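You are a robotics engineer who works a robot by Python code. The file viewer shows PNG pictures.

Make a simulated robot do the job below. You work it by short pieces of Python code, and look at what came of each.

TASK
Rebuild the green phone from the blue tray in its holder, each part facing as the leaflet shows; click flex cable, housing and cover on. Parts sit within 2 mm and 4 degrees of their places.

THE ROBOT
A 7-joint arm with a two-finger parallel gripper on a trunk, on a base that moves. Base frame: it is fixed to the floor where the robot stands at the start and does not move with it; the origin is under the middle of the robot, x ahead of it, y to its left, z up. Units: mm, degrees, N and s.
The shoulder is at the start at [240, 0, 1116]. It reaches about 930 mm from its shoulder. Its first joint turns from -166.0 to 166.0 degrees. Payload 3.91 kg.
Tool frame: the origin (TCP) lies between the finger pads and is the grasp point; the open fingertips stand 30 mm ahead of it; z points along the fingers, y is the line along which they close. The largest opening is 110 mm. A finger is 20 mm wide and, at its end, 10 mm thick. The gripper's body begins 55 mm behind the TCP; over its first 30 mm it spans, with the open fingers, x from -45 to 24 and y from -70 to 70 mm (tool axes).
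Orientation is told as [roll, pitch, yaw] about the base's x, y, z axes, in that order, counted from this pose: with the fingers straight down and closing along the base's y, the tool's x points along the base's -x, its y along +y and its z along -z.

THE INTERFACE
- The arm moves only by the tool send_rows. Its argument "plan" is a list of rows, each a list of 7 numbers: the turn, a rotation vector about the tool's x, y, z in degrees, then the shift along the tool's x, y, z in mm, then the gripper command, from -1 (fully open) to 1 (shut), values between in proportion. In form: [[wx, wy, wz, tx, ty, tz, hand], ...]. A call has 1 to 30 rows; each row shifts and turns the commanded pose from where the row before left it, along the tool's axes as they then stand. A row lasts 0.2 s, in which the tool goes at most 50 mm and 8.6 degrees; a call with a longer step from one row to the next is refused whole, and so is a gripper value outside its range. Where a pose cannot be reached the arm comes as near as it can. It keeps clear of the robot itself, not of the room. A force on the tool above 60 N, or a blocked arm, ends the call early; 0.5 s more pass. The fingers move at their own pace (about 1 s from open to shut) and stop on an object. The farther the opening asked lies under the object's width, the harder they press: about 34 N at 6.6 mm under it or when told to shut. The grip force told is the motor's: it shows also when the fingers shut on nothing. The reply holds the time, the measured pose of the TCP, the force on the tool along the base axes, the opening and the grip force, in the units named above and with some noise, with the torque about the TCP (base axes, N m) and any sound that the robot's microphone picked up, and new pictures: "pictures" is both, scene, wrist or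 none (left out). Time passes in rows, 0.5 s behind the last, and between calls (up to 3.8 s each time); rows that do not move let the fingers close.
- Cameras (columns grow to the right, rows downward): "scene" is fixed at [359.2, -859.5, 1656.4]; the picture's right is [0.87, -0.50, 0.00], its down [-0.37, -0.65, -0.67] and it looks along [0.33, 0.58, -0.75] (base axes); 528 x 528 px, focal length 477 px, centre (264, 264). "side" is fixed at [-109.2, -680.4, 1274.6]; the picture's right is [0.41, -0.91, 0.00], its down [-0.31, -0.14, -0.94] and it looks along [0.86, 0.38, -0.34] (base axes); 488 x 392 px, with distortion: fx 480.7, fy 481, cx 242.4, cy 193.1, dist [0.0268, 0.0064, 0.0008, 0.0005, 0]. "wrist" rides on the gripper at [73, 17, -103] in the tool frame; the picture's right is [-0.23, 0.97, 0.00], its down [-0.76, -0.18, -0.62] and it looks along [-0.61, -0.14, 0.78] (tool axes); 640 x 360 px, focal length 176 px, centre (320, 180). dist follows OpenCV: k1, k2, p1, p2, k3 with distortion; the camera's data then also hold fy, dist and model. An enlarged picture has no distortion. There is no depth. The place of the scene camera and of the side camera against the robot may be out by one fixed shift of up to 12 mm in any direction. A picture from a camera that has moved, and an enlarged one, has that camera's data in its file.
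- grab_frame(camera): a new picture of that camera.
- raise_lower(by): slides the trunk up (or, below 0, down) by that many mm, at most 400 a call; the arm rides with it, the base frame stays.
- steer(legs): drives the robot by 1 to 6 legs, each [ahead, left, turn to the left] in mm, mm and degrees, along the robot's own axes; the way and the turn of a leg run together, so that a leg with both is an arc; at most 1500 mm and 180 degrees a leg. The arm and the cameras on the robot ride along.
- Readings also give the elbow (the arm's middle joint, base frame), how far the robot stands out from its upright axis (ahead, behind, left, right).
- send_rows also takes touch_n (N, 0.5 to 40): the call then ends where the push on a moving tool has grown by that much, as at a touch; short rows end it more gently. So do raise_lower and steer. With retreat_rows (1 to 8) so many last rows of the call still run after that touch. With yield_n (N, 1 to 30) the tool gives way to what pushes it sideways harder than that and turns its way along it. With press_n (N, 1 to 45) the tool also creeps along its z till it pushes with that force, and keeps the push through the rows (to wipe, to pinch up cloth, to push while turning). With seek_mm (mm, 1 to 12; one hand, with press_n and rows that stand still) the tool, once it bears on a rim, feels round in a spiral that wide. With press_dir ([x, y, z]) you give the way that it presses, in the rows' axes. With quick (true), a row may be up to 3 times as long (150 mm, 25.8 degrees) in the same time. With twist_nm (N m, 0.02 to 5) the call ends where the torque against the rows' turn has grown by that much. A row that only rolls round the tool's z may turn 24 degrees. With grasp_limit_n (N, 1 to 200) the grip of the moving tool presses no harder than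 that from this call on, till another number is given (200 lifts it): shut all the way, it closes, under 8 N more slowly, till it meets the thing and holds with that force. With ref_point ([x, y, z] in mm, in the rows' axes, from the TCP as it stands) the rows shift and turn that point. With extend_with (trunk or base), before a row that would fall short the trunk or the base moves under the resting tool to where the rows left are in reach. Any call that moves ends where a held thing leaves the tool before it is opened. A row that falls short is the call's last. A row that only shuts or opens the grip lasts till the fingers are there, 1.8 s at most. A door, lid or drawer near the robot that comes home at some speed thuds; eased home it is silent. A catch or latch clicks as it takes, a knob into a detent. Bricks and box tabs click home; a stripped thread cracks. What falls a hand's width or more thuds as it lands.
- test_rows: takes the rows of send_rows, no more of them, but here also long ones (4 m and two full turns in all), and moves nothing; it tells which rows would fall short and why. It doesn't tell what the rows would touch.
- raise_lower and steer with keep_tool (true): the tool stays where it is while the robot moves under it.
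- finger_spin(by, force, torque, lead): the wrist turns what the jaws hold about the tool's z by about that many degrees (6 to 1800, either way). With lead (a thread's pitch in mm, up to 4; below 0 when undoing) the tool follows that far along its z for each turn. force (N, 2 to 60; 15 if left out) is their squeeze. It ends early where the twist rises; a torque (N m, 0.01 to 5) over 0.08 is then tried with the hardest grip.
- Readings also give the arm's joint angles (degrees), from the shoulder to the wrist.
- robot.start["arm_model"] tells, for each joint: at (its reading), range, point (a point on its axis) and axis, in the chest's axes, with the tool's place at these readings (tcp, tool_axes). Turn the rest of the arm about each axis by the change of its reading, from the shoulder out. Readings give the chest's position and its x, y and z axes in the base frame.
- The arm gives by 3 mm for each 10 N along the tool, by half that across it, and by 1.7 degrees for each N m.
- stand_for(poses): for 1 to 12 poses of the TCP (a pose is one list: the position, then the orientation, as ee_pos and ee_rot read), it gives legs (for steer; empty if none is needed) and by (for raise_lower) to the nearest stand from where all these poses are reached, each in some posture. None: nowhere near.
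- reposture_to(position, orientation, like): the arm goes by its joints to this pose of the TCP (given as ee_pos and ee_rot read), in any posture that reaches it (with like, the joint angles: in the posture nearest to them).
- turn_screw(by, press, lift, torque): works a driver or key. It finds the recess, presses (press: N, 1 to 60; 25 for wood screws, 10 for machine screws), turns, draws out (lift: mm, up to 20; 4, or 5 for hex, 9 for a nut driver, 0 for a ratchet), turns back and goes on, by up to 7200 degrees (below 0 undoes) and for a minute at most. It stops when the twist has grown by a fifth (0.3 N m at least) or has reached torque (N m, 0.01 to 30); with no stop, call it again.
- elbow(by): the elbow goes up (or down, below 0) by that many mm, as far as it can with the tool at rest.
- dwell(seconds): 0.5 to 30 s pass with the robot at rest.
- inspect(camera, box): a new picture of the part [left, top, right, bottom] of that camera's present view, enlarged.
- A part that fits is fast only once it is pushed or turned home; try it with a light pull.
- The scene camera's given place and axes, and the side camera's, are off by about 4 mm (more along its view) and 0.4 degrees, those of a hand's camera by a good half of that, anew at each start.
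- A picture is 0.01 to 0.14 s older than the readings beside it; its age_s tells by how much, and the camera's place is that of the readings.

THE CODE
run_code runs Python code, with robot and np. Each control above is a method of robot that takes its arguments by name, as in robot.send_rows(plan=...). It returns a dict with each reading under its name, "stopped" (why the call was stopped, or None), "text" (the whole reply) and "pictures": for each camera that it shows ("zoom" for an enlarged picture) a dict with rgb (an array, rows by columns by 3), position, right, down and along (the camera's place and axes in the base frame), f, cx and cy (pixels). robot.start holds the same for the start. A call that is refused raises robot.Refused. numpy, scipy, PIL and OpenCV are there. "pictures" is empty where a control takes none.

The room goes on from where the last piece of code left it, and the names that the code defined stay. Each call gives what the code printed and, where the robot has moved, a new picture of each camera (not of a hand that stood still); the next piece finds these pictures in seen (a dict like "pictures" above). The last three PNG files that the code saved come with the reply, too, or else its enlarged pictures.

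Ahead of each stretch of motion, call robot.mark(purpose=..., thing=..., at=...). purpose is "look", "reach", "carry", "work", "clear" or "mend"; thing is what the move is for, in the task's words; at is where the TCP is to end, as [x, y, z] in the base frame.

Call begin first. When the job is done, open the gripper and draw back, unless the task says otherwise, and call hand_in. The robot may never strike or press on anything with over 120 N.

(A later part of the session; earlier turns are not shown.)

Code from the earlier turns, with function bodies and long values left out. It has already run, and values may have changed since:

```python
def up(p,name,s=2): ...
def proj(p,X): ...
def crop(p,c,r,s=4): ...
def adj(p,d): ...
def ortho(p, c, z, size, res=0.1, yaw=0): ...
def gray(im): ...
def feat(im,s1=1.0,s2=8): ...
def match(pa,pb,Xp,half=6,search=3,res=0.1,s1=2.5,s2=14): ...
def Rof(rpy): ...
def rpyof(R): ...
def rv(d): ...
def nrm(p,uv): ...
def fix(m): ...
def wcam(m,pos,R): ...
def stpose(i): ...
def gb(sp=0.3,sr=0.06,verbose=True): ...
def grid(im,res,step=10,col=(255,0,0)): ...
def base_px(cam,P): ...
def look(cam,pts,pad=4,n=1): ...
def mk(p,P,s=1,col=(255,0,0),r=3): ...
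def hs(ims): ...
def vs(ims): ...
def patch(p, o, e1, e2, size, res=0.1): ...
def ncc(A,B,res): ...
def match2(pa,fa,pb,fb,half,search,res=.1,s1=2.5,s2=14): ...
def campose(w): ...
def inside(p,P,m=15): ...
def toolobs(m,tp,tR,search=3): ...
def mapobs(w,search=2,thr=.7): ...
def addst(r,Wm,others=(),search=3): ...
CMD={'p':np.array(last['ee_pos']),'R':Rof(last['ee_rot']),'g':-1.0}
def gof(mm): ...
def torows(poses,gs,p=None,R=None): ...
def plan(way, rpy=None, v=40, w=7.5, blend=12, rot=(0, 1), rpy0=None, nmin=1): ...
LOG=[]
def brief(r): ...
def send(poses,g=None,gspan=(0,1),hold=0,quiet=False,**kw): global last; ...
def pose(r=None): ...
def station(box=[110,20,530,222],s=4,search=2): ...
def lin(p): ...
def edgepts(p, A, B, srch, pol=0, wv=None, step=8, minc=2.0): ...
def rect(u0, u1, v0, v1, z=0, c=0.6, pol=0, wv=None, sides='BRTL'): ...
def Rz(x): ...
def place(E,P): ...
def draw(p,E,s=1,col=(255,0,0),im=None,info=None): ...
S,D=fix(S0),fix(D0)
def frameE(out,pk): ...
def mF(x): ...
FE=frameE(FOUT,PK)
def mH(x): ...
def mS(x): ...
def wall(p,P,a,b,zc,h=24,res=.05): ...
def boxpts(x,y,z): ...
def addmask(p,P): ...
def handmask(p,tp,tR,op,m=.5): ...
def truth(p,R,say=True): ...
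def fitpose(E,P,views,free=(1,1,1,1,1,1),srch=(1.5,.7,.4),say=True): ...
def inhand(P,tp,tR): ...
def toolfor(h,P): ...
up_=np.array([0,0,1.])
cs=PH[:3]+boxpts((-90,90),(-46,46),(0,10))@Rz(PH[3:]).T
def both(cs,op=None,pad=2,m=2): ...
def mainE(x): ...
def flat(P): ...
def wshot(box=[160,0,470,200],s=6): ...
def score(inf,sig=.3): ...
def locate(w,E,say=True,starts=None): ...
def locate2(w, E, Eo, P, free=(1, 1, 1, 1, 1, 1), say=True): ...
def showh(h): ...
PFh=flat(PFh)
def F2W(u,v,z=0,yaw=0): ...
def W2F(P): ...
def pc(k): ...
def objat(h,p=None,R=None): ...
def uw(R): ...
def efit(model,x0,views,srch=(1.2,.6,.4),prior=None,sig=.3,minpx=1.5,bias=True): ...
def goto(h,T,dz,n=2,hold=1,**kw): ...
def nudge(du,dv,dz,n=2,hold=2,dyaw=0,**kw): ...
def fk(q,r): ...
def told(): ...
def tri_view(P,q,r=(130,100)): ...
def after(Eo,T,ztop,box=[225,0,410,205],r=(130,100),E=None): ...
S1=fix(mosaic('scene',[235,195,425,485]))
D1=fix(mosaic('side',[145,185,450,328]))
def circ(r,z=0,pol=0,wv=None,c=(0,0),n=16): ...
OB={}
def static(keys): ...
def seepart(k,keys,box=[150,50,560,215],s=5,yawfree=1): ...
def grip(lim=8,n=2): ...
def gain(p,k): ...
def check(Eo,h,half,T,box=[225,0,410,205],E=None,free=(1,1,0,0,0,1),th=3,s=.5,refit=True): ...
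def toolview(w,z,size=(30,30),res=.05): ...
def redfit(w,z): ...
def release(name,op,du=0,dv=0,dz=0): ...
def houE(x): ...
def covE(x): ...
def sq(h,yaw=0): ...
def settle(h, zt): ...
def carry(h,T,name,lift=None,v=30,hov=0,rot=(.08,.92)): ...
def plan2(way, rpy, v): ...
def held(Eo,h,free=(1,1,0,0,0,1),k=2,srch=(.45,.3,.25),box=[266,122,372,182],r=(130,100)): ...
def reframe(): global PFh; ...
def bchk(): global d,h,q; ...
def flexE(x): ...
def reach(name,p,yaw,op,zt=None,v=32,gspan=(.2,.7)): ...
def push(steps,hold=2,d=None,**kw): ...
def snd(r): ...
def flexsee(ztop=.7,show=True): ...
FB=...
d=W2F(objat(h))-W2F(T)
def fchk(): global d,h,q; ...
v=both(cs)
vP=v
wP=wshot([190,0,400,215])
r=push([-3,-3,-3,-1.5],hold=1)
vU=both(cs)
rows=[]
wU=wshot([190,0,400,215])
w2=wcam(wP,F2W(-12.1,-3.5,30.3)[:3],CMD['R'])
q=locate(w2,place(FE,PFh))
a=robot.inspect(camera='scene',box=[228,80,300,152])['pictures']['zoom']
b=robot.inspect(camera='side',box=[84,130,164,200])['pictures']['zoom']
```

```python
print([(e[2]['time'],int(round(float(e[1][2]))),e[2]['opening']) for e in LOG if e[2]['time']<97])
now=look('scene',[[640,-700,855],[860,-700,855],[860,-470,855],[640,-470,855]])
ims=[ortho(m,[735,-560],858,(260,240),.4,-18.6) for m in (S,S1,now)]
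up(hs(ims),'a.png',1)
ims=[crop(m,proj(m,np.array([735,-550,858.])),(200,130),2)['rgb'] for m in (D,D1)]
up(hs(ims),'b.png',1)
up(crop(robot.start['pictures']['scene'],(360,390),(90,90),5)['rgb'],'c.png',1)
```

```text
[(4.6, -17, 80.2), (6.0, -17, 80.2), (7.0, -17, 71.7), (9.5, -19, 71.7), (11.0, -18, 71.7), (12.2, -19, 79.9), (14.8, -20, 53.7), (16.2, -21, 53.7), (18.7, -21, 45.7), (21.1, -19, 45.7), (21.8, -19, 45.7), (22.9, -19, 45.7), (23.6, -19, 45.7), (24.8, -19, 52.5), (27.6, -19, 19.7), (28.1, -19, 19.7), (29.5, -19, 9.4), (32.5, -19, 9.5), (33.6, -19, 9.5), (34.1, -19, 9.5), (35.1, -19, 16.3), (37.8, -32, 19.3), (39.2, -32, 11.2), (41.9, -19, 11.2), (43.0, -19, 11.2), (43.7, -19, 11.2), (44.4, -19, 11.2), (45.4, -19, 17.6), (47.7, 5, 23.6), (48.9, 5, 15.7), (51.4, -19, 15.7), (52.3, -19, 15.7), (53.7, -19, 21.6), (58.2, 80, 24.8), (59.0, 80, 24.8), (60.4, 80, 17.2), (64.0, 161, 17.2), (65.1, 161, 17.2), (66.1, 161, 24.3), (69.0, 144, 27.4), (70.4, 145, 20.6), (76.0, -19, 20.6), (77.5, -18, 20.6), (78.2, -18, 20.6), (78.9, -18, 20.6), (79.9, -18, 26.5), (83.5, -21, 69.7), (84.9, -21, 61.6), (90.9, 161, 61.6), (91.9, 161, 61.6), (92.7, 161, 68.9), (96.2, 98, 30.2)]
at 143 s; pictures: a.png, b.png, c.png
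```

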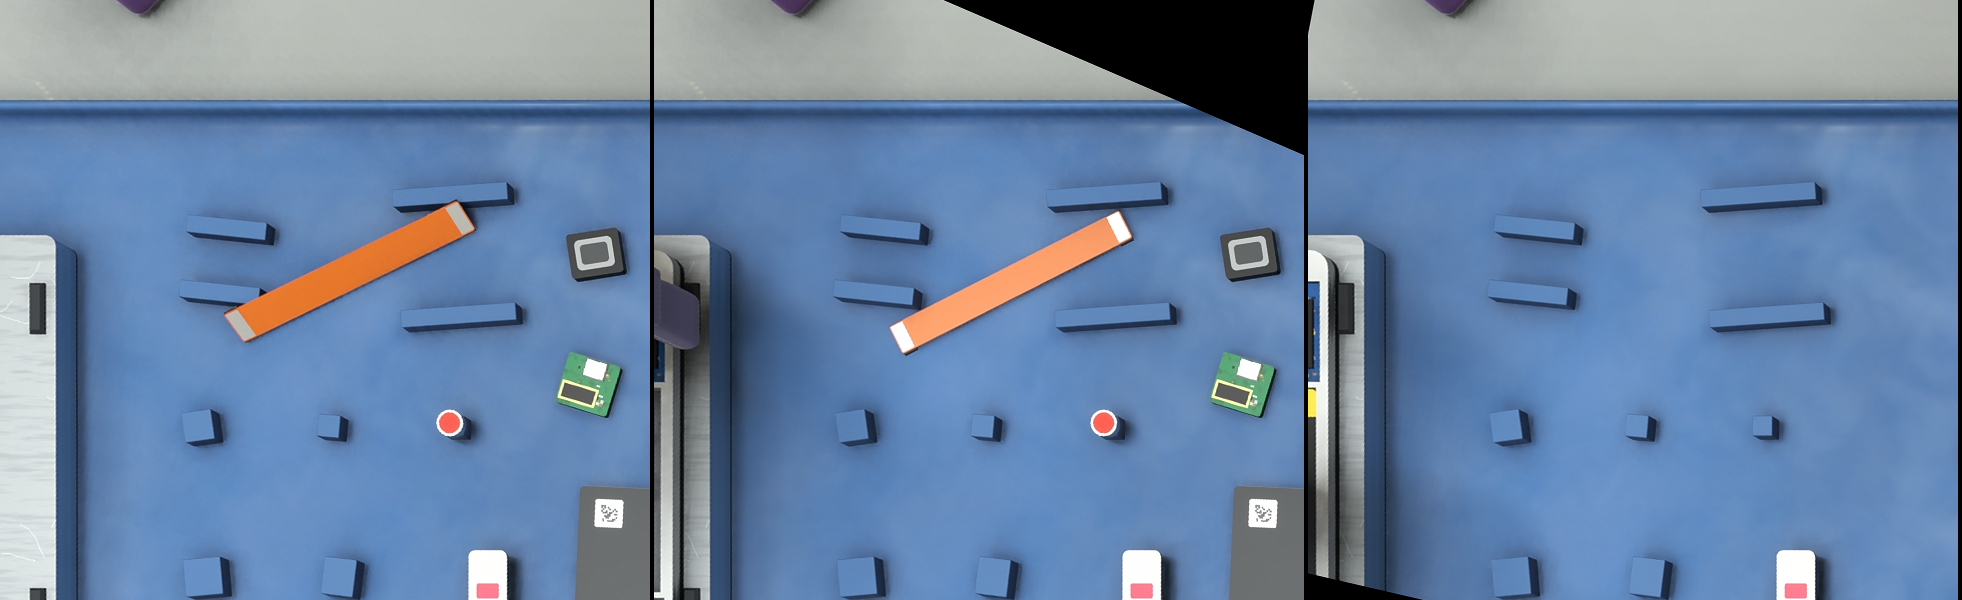

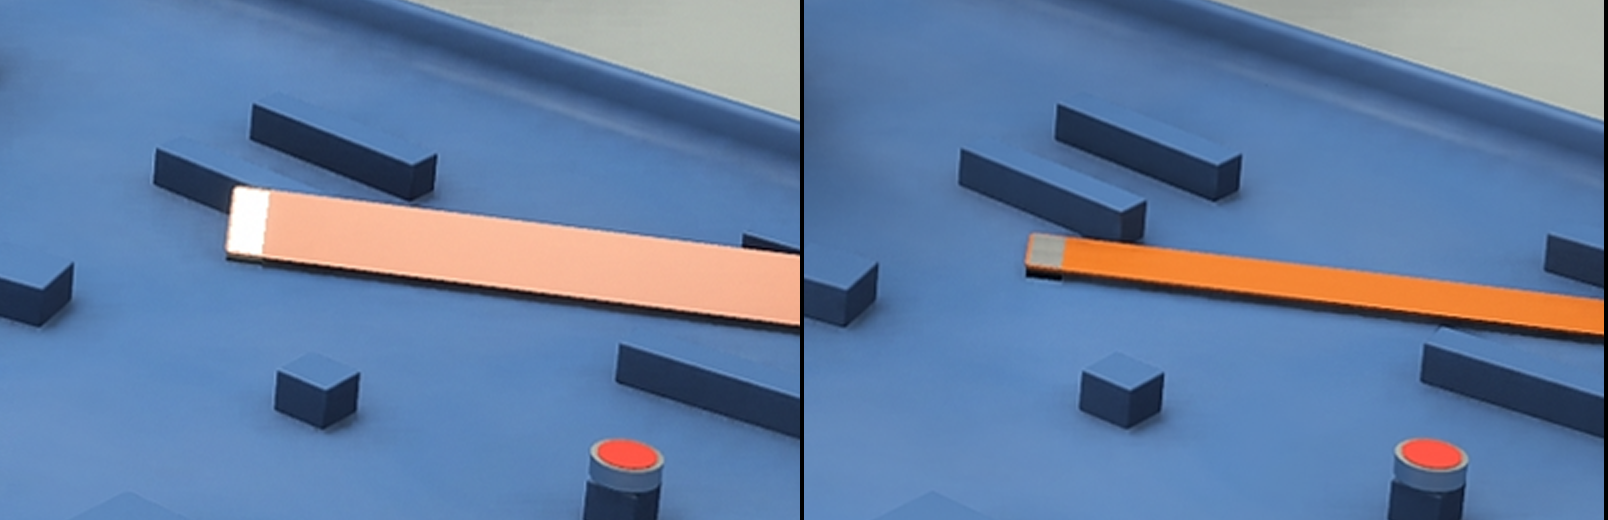

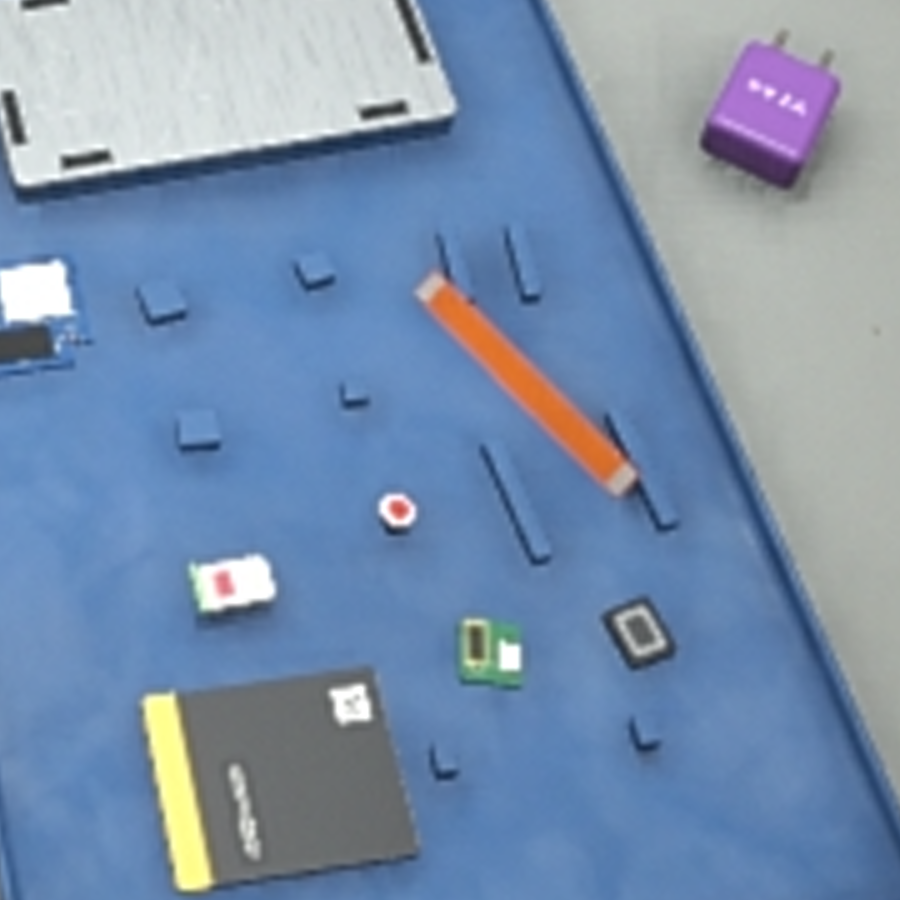

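```python
c=F2W(-11.8,-3.45,0)[:3]-CMD['R']@[0,.2,0]
robot.mark(purpose='mend',thing='flex cable',at=(c+up_*30).round(1).tolist())
R=CMD['R'].copy();g=gof(19)
ps=[(c+up_*z,R) for z in(35.6,35.2,34.5,33,31.2,30,30,30)]
r=send(ps,[g]*8)
Pv=flexsee(1.65)
```

```text
t 144.9 pos [705.5, -400.7, 903.3] rot [-0.2, -0.2, 161.4] err [-0.38 -1.53 -2.69] F [0.3, -0.7, 0.7] T [0.0, 0.0, 0.02] open 19.0 gf 0.0 stop None {'mean force': [0.09, 0.05, 0.27], "joints allow a turn about the tool's z of": [230.0, -120.0]}
pose [ 718.1  -399.84  875.93    0.      0.02  -18.55] [259, 193] [0.12, 0.11] sd [0.02 0.01 0.02 0.02 0.01 0.01]
frame moved [ 0.    0.   -0.06  0.    0.02  0.  ]
flex off [ 0.37  0.4  -0.07 -0.06 -0.13 -0.12] top 1.58 tips [-12.07  -4.1    0.23]
at 145 s; pictures: scene, wrist, side, b.png
```

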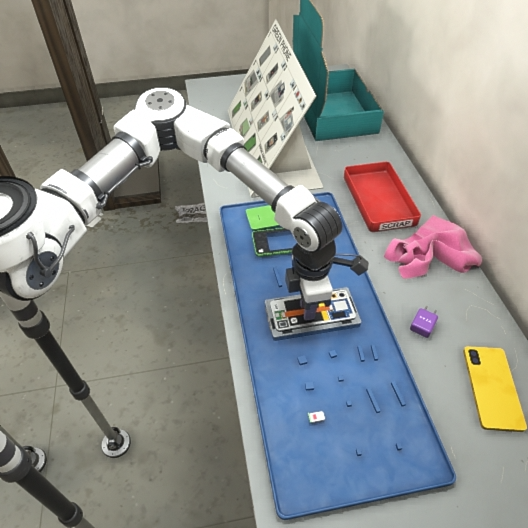

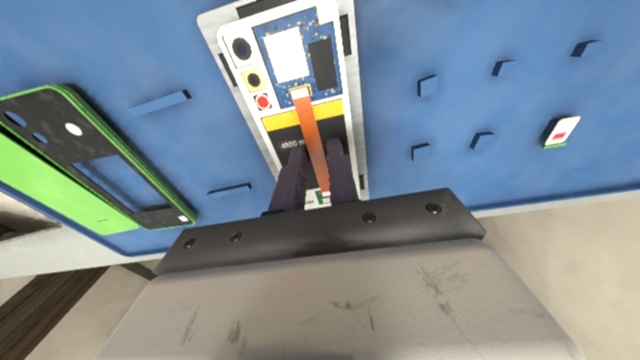

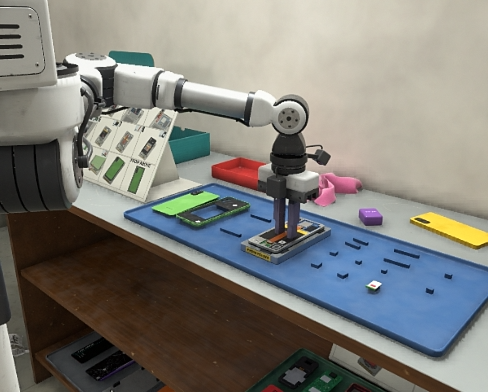

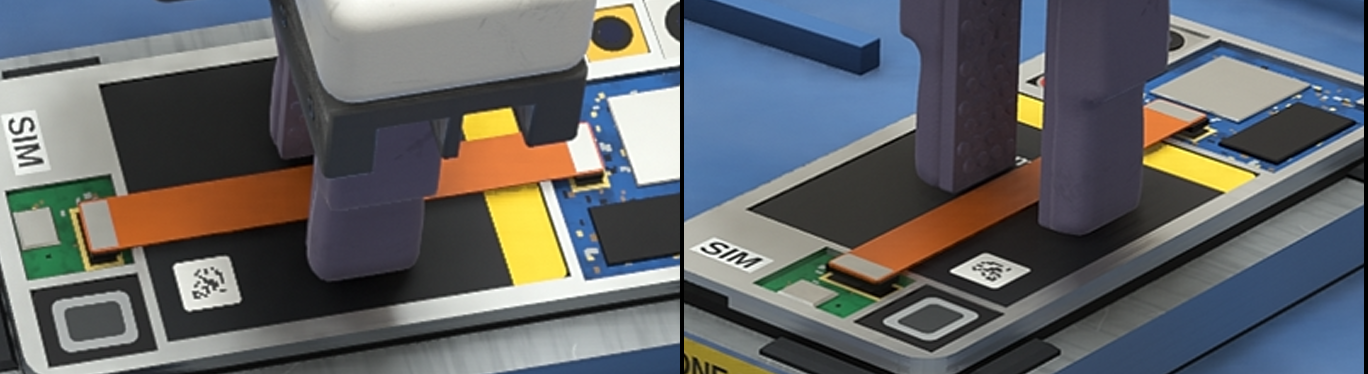

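```python
r=grip(7)
Pv=flexsee(1.6)
h=inhand(Pv,CMD['p'],CMD['R']);showh(h)
h2,im=held(OB['flex']['E'],h,(1,1,0,0,0,1),k=1.5,box=FB,r=(250,420));up(im,'a.png',1)
```

```text
t 146.1 pos [705.4, -400.7, 903.3] rot [-0.2, -0.1, 161.4] err [ 0.05 -0.82 -2.92] F [0.2, -0.4, -0.7] T [-0.02, 0.01, -0.02] open 11.2 gf 11.3 stop None {'mean force': [-0.02, 0.12, 0.1], "joints allow a turn about the tool's z of": [230.0, -120.0]}
pose [ 718.1  -399.84  875.93   -0.      0.02  -18.56] [270, 209] [0.11, 0.11] sd [0.02 0.01 0.02 0.02 0.01 0.01]
frame moved [-0.   -0.   -0.06 -0.    0.02 -0.  ]
flex off [ 0.34 -0.39  0.01  0.17 -0.01 -0.09] top 1.61 tips [-12.1  -4.1   0.2]
in hand [ 0.37  0.17 28.59] [0.37 0.03 0.13]
99 [107] [0.07] in hand [ 0.38  0.17 28.59] [0.37 0.03 0.13]
at 146 s; pictures: scene, wrist, side, b.png, a.png
```

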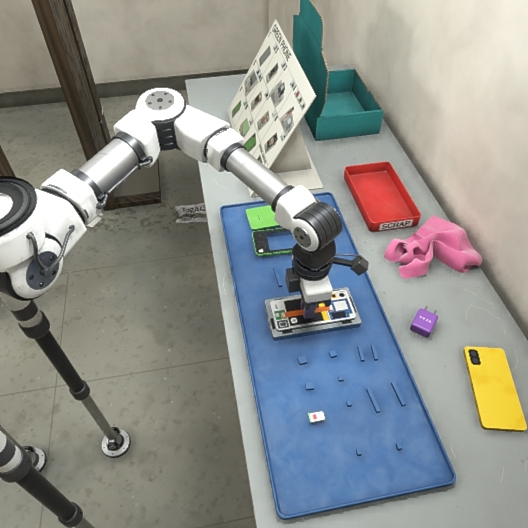

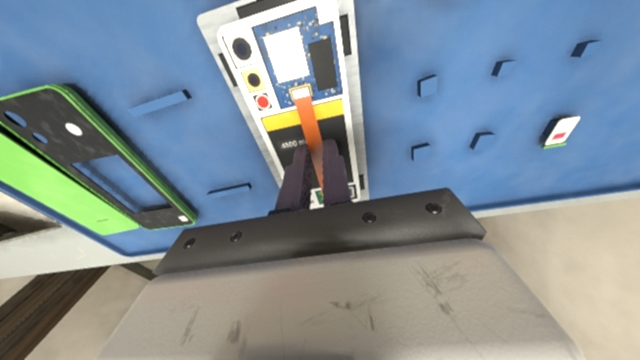

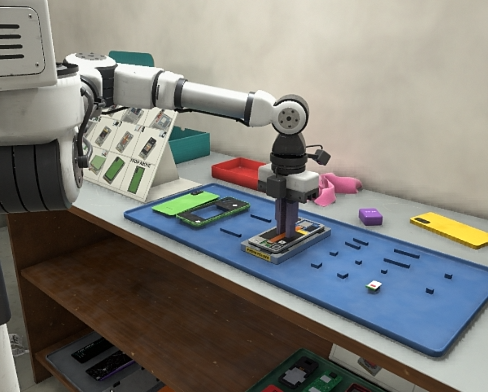

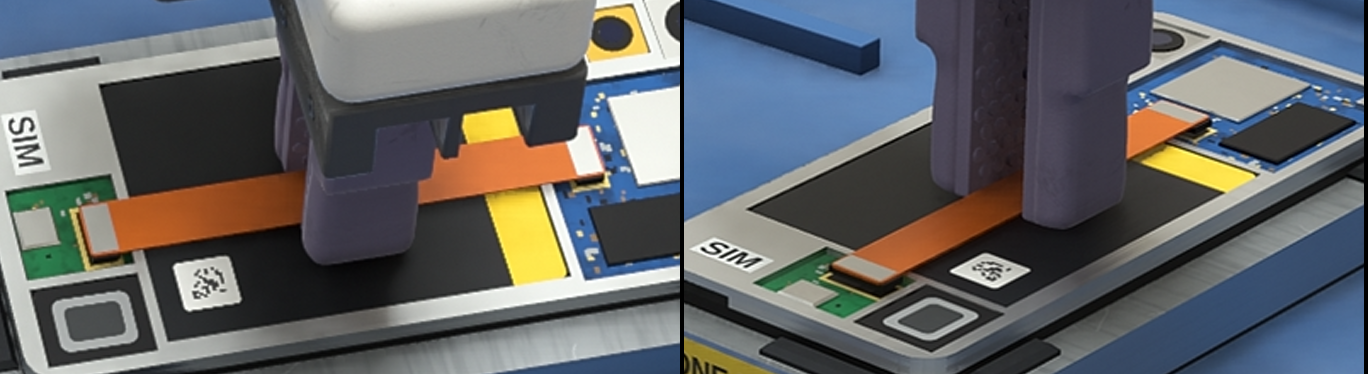

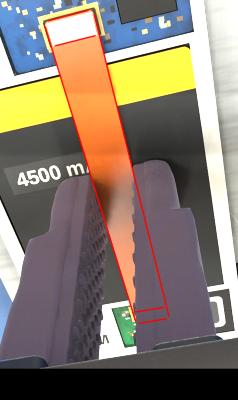

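```python
h=h2;T=F2W(-12.1,-3.78,1.45,0.15)
p,R=toolfor(h,T);p0=CMD['p'].copy();R1=CMD['R'].copy();print(rpyof(R))
R=Rof([0,0,rpyof(R)[2]])
ps=[(p0+up_*z,R1) for z in(3,10,18)]
st=np.array([6,13,19,21,21,21,21,21,18,13,6.]);st*=180/st.sum()
for a in np.cumsum(st):ps.append((p0+up_*18,R1@Rz([0,0,a])))
ps+=[(p+up_*z,R) for z in(13,7,3.5)]
t=robot.test_rows(plan=torows(ps,[1]*len(ps)))['text'];print(t);assert t.startswith('every row')
robot.mark(purpose='mend',thing='flex cable',at=p.round(1).tolist())
r=send(ps,hold=1)
fchk()
```

```text
[ -0.37  -0.03 -18.53]
every row is in reach
t 149.8 pos [706.2, -400.3, 907.9] rot [-0.2, 0.3, -18.5] err [ 0.43 -0.63 -1.64] F [1.2, 0.1, -0.1] T [0.03, 0.0, 0.02] open 11.2 gf 11.5 stop None {"joints allow a turn about the tool's z of": [50.0, -300.0]}
108 [110] [0.1] in hand [ 0.39  0.17 28.59] [0.37 0.03 0.12]
loc [569] 538 [0.09] sd [0.01 0.02 0.01 0.03 0.01 0.  ]
true [ 706.95 -400.33  909.38] [ -0.24   0.21 -18.46] vs cmd [ 1.18 -0.67 -0.16] [-0.24  0.21  0.07] vs ee [ 0.75 -0.03  1.48] [-0.04 -0.09  0.04]
OFF [ 1.19 -0.19  3.34  0.13  0.25  0.06] told [ 0.7  -0.3  -0.75  0.26  0.    0.06]
at 150 s; pictures: scene, wrist, side, a.png
```

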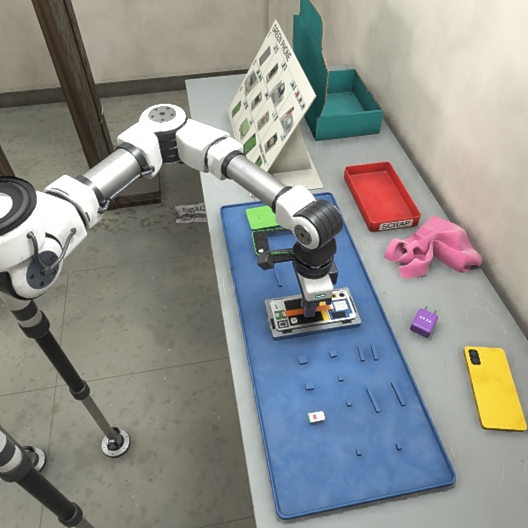

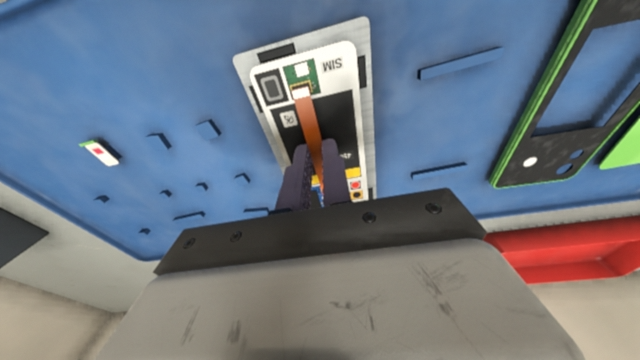

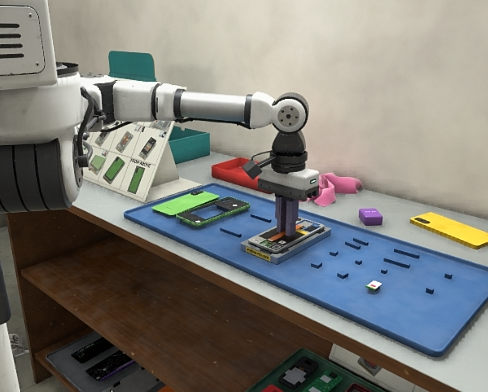

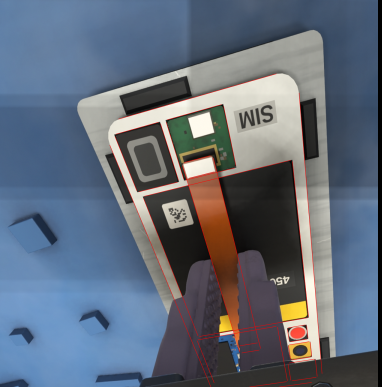

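```python
r=nudge(-d[0],-d[1],-d[2],n=2,hold=2,dyaw=-d[5]);snd(r)
fchk()
```

```text
t 150.8 pos [704.8, -399.8, 905.1] rot [-0.1, 0.0, -18.3] err [-1.08 -0.02 -0.94] F [1.1, -0.2, -0.5] T [0.03, -0.02, 0.0] open 11.2 gf 11.4 stop None {'mean force': [-0.17, -0.25, -0.14], "joints allow a turn about the tool's z of": [40.0, -290.0]}
SOUND {} []
107 [110] [0.08] in hand [ 0.35  0.17 28.59] [0.37 0.03 0.12]
loc [565] 539 [0.08] sd [0.01 0.02 0.01 0.03 0.02 0.  ]
true [ 705.6  -398.93  906.17] [ -0.22   0.17 -18.43] vs cmd [-0.28  0.85  0.13] [ 0.03 -0.05  0.09] vs ee [0.8  0.87 1.07] [-0.12  0.17 -0.13]
OFF [-0.47  0.72  0.13  0.15  0.2   0.09] told [-0.38 -0.31 -1.11  0.18  0.03  0.03]
at 151 s; pictures: scene, wrist, side, a.png
```

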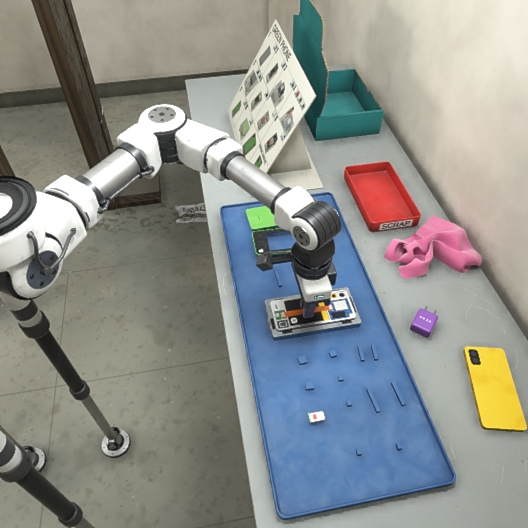

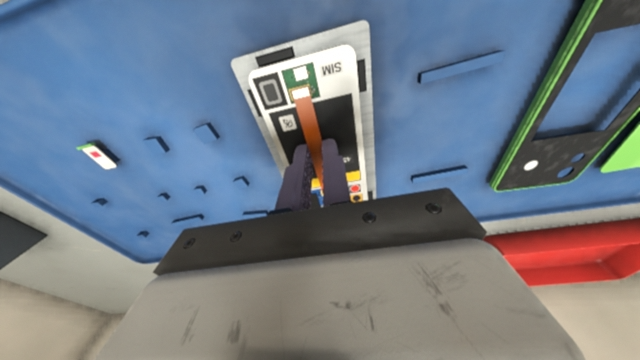

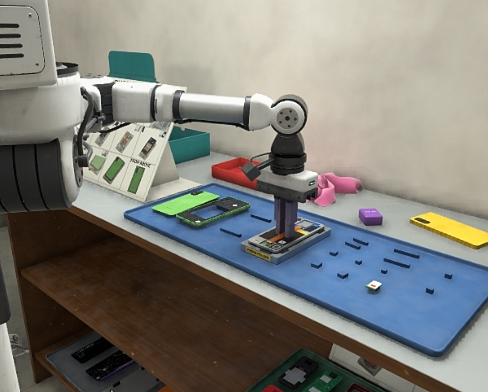

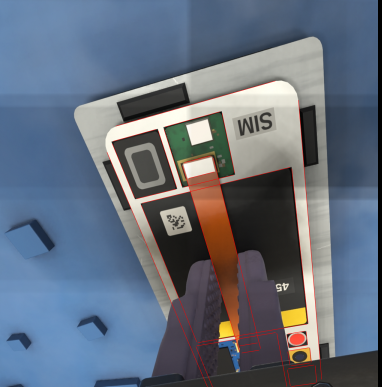

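```python
r=nudge(-d[0]*.8,-d[1]*.8,-.1,n=1,hold=1);snd(r)
fchk()
if max(abs(d[0]),abs(d[1]))<.5:
    r=release('flex cable',17);snd(r);Pv=flexsee(1.6)
```

```text
t 151.3 pos [705.1, -399.4, 905.6] rot [-0.1, 0.0, -18.3] err [-0.68  0.2  -0.47] F [-0.5, 0.6, 2.0] T [0.01, 0.03, 0.0] open 11.2 gf 11.3 stop None {"joints allow a turn about the tool's z of": [50.0, -290.0]}
SOUND {} []
108 [110] [0.07] in hand [ 0.4   0.17 28.59] [0.37 0.03 0.12]
loc [575] 550 [0.08] sd [0.01 0.02 0.01 0.03 0.01 0.  ]
true [ 705.96 -400.    905.74] [ -0.19   0.16 -18.42] vs cmd [ 0.18 -0.4  -0.33] [ 0.03 -0.01  0.02] vs ee [ 0.86 -0.6   0.14] [-0.09  0.16 -0.12]
OFF [ 0.17 -0.16 -0.3   0.18  0.19  0.11] told [-1.2  -0.89 -1.14  0.14  0.01  0.  ]
t 152.3 pos [705.0, -399.6, 905.6] rot [-0.1, 0.0, -18.3] err [-0.96  0.4  -0.14] F [-0.4, -0.8, 0.3] T [-0.01, 0.0, -0.01] open 17.2 gf 0.1 stop None {'mean force': [-0.1, 0.17, 0.17], "joints allow a turn about the tool's z of": [50.0, -290.0]}
SOUND {} []
pose [ 718.11 -399.83  875.93   -0.      0.02  -18.53] [253, 204] [0.09, 0.12] sd [0.02 0.02 0.02 0.02 0.01 0.01]
frame moved [ 0.01  0.   -0.06 -0.    0.02  0.02]
flex off [ 0.29 -0.15  0.11 -0.25  0.05  0.1 ] top 1.71 tips [-11.44  -4.17  -0.25]
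at 152 s; pictures: scene, wrist, side, a.png, b.png
```

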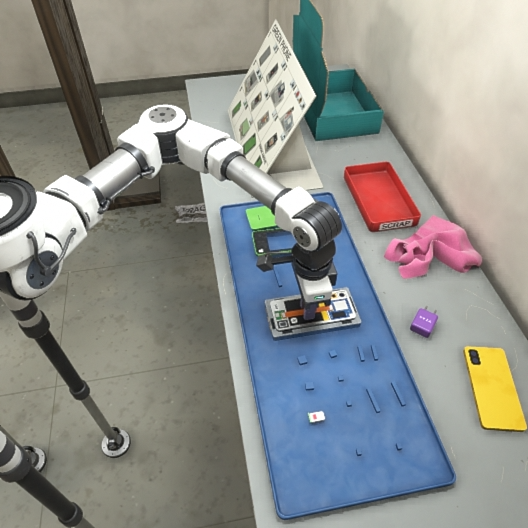

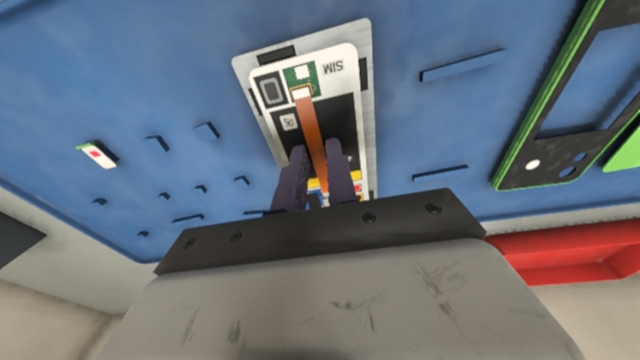

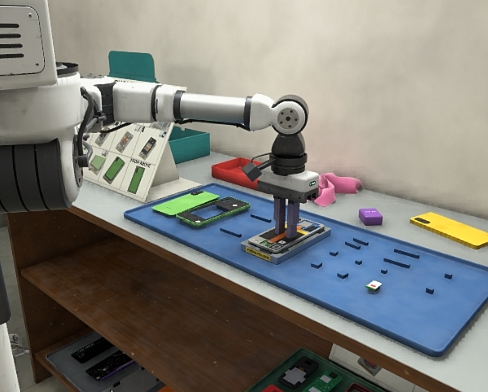

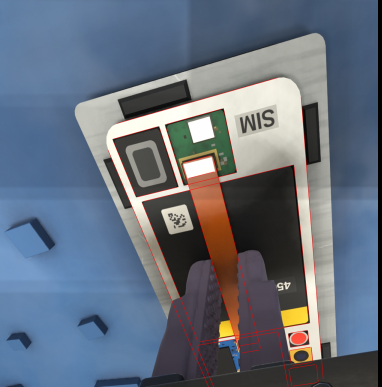

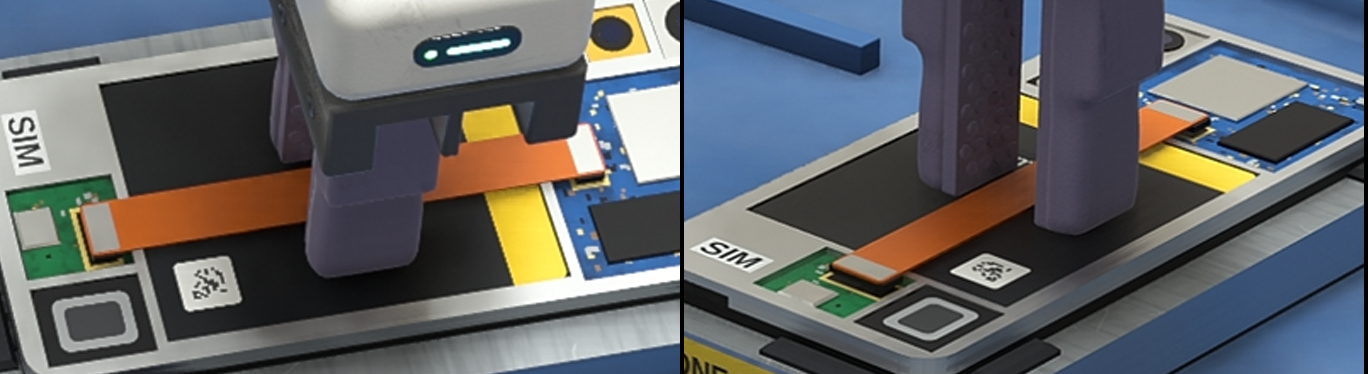

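```python
c=F2W(-12.0,-3.85,0)[:3]
robot.mark(purpose='work',thing='flex cable',at=(c+[0,0,30.4]).round(1).tolist())
p0=CMD['p'].copy();R=Rof([0,0,-18.5]);g=CMD['g']
ps=[(p0+up_*3,R),(c+up_*36,R),(c+up_*36.5,R),(c+up_*36,R),(c+up_*35,R),(c+up_*34,R)]
r=send(ps,[g,g,1,1,1,1],grasp_limit_n=20);snd(r)
r=push([1.5,1.5,1.5,1.5,1.5,1.5],hold=3);snd(r);print(r['text'])
v=both(cs);up(hs([crop(m,proj(m,c),(200,110),1.7)['rgb'] for m in v]),'b.png',1)
Pv=fitpose(OB['flex']['E'],F2W(-12.1,-3.78,.5,180.15),v,(1,1,1,.3,1,1),srch=(1,.6,.4));print(W2F(Pv))
```

```text
t 154.7 pos [705.0, -399.9, 909.4] rot [0.0, 0.2, -18.9] err [-0.5  -0.23 -0.59] F [0.0, 0.5, -0.2] T [0.02, 0.01, 0.0] open 0.0 gf 2.2 stop None {"joints allow a turn about the tool's z of": [40.0, -290.0]}
SOUND {} []
t 156.6 pos [704.3, -399.1, 905.1] rot [-0.1, -0.2, -18.9] err [-1.2   0.57  4.11] F [1.4, -0.4, 10.8] T [0.02, 0.0, 0.0] open 0.0 gf 2.7 stop None {'mean force': [1.79, -0.53, 11.36], "joints allow a turn about the tool's z of": [40.0, -290.0]}
SOUND {} []
time: 156.6
ee_pos: [704.3, -399.1, 905.1]
ee_rot: [-0.1, -0.2, -18.9]
ft_force: [1.4, -0.4, 10.8]
mean force: [1.79, -0.53, 11.36]
wrist_torque: [0.02, 0.0, 0.0]
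opening: 0.0
gripper_force: 2.7
joint angles: [-53.8, 92.5, 92.8, 110.9, 88.8, 86.4, 123.2]
elbow: [582.1, -60.7, 1131.7]
joints allow a turn about the tool's z of: [40.0, -290.0]
trunk travel left (down, up): [-631.0, 51.0]
robot x, y, heading: [43.3, -160.1, -18.8]
stands out: [756.0, 340.0, 340.0, 340.0]
chest position: [171.7, -205.2, 1116.3]
chest axes: [[0.947, -0.3211, 0.0008], [0.3211, 0.947, 0.0], [-0.0007, 0.0003, 1.0]]
pose [ 705.3  -399.7   876.4    -0.1     0.13  161.52] [45, 36] [0.17, 0.14] sd [0.07 0.04 0.05 0.21 0.05 0.06]
[ -12.18   -3.94    0.41   -0.1     0.13 -179.95]
at 157 s; pictures: scene, wrist, side, b.png
```

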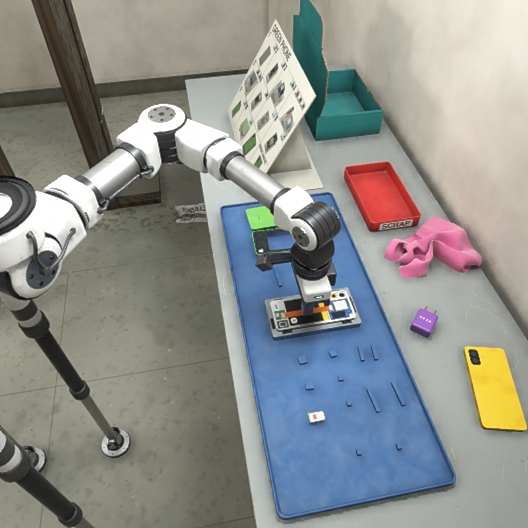

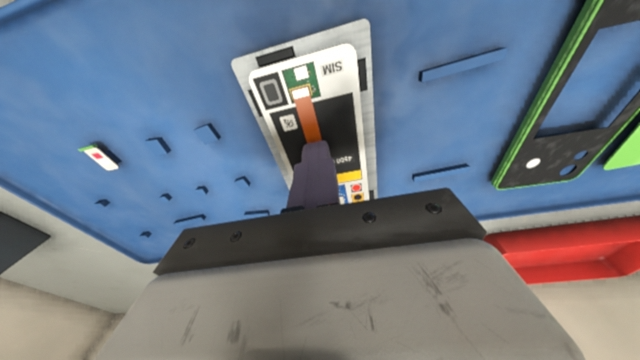

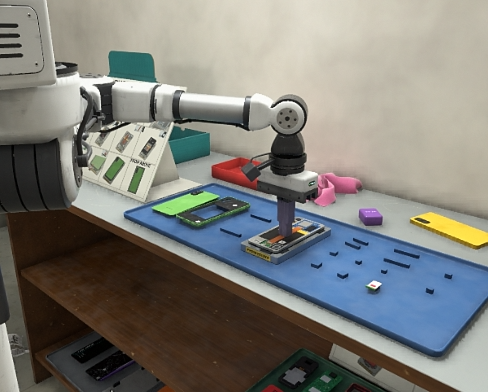

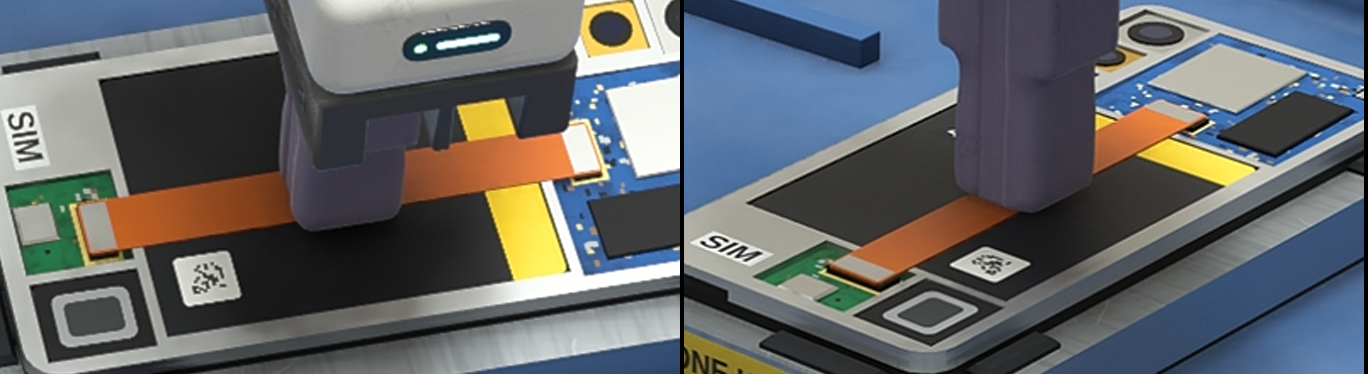

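```python
wP=wshot([190,0,400,215]);vP=v
r=push([-3,-3,-3,-1.5],hold=1);snd(r)
Pv=flexsee(1.0)
```

```text
t 157.8 pos [704.7, -400.4, 910.6] rot [0.0, 0.1, -18.9] err [-0.8  -0.73 -0.89] F [-0.3, 0.5, 0.4] T [0.06, 0.03, 0.01] open 0.0 gf 2.8 stop None {"joints allow a turn about the tool's z of": [40.0, -290.0]}
SOUND {} []
pose [ 717.97 -399.8   875.94   -0.      0.02  -18.54] [254, 232] [0.1, 0.12] sd [0.02 0.01 0.02 0.02 0.01 0.01]
frame moved [-0.14 -0.01 -0.06 -0.    0.02 -0.  ]
flex off [-0.25 -0.16  0.73 -0.4   0.11 -0.02] top 1.73 tips [-12.17  -4.12   5.32]
at 158 s; pictures: scene, wrist, side, b.png
```

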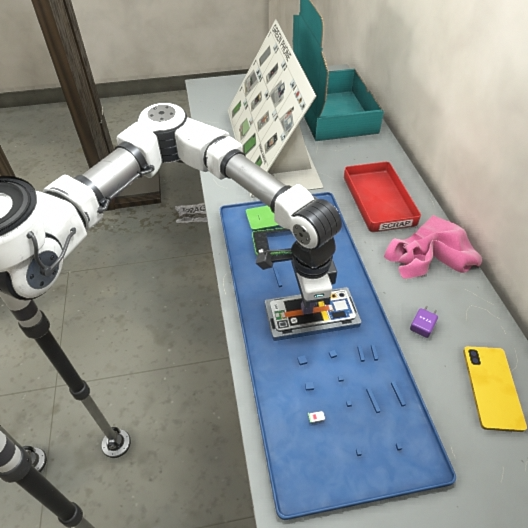

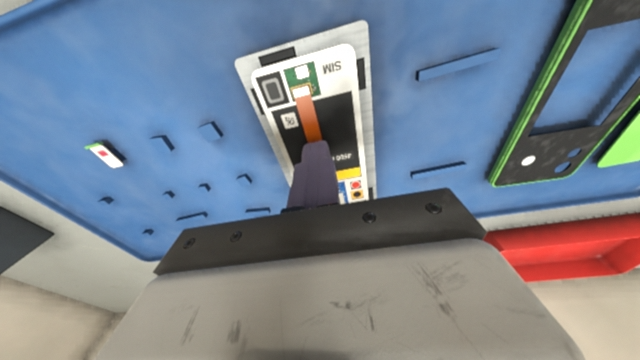

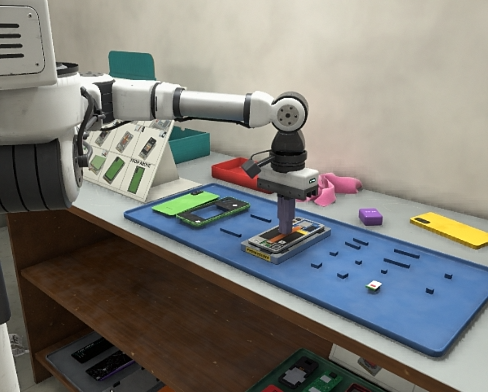

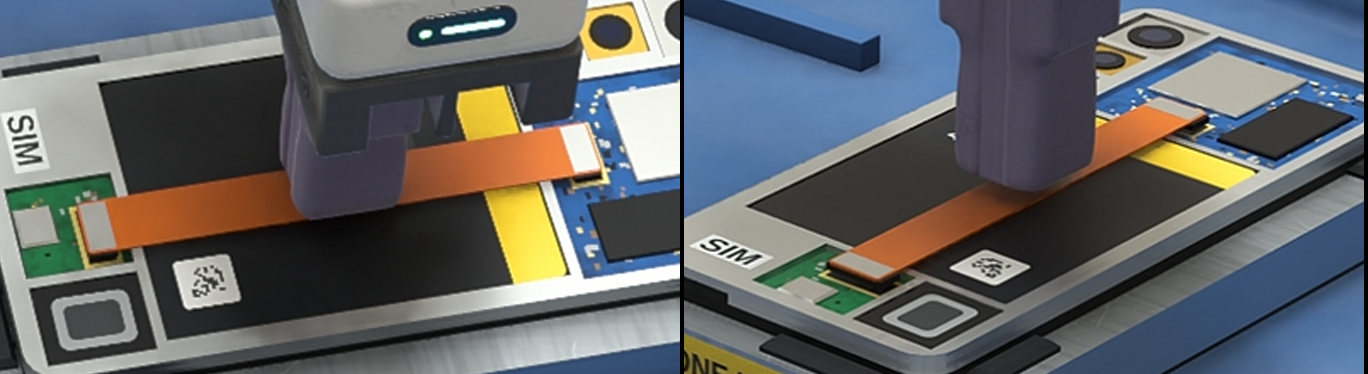

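```python
Rf=Rz(PFh[3:]);Rt=Rf@Rz([0,6,0])@Rf.T@Rof([0,0,PFh[5]])
def tipat(u,v,z): return F2W(u,v,z+1.0)[:3]-Rt@[0,0,30]
robot.mark(purpose='work',thing='flex cable',at=tipat(27.8,-3.9,.5).round(1).tolist())
ps=plan([tipat(10,-3.9,8),tipat(27.8,-3.9,4.2)],rpyof(Rt),v=14,blend=4)
r=send(ps,hold=1)
Pv=flexsee(1.65);print('tip centre',W2F(np.r_[CMD['p']+CMD['R']@[0,0,30],0,0,0])[:3])
v=both(cs);up(hs([crop(m,proj(m,F2W(30,-4)[:3]),(80,60),4)['rgb'] for m in v]),'b.png',1)
```

```text
t 159.1 pos [746.4, -413.4, 910.8] rot [0.0, 5.8, -18.5] err [ 0.34 -0.07 -0.23] F [0.3, 0.0, 0.5] T [0.02, 0.0, 0.03] open 0.0 gf 1.7 stop None {"joints allow a turn about the tool's z of": [40.0, -310.0]}
pose [ 717.97 -399.81  875.95   -0.      0.01  -18.54] [261, 228] [0.12, 0.14] sd [0.02 0.01 0.02 0.02 0.01 0.02]
frame moved [-0.   -0.01 -0.04 -0.    0.01  0.  ]
flex off [-0.35 -0.16  0.03 -0.53 -0.06 -0.01] top 1.68 tips [31.82 -2.85  5.69]
tip centre [28.74 -2.95  5.85]
at 159 s; pictures: scene, wrist, side, b.png
```

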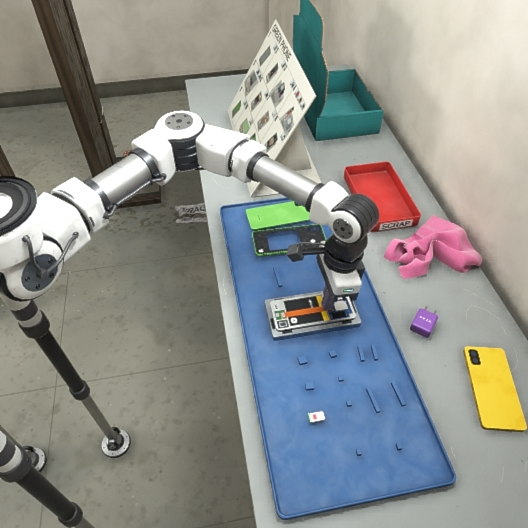

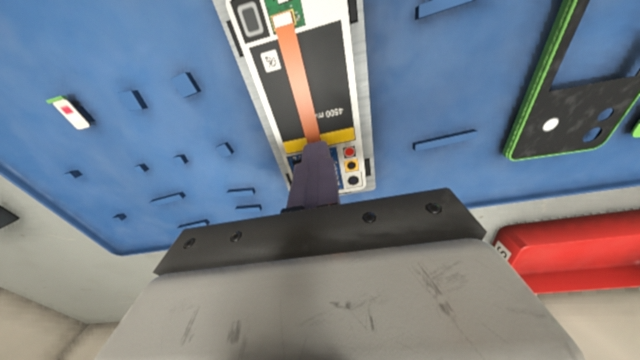

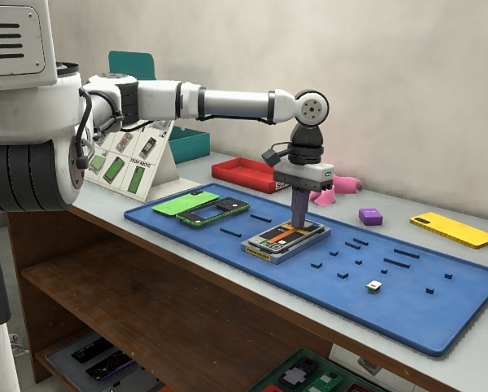

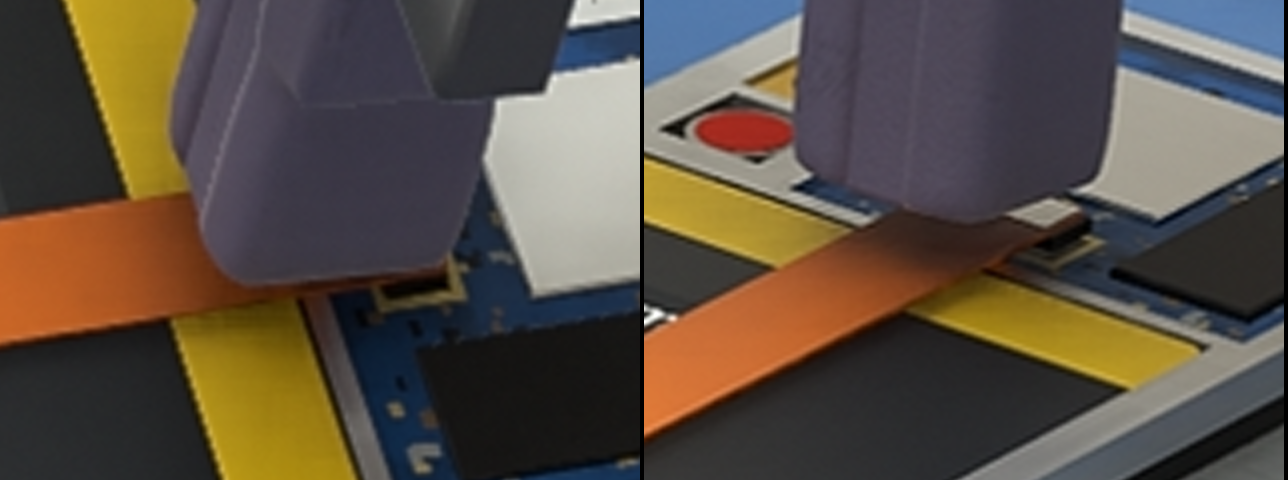

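```python
def fl(zt=1.0,u=30):
    v=both(cs);Pf=fitpose(FE,PFh,v,srch=(.8,.5,.4),say=False)
    Pv=fitpose(OB['flex']['E'],F2W(-12.1,-3.78,zt,180.15),v,(1,1,1,.3,1,1),srch=(1.2,.6,.4),say=False)
    print('frame',W2F(Pf),'flex',W2F(Pv),'ends z (green, main)',[(Pv[:3]+Rz(Pv[3:])@[s,0,0])[2]-Pf[2] for s in(48.5,-48.5)])
    up(vs([hs([crop(m,proj(m,F2W(uu,-4)[:3]),(80,50),4)['rgb'] for m in v]) for uu in(30,-60)]),'b.png',1);return v
p0=CMD['p'].copy();dd=Rf@[-1,-.9,0]
r=send([(p0+dd-up_*z,CMD['R']) for z in(1.5,3,4.5,6,7.5,9.3)],hold=3);snd(r)
v=fl()
```

```text
t 161.0 pos [745.8, -414.0, 904.7] rot [0.0, 5.5, -18.5] err [-0.19 -0.84  2.31] F [-0.1, 0.1, 8.1] T [0.0, -0.02, -0.03] open 0.0 gf 2.7 stop None {'mean force': [-0.11, 0.53, 8.93], "joints allow a turn about the tool's z of": [40.0, -310.0]}
SOUND {} []
frame [ 0.03 -0.   -0.1   0.02  0.03 -0.  ] flex [ -11.92   -5.25    3.08   -0.08    1.46 -178.44] ends z (green, main) [np.float64(1.9400439567857575), np.float64(4.408961671511179)]
at 163 s; pictures: scene, wrist, side, b.png
```

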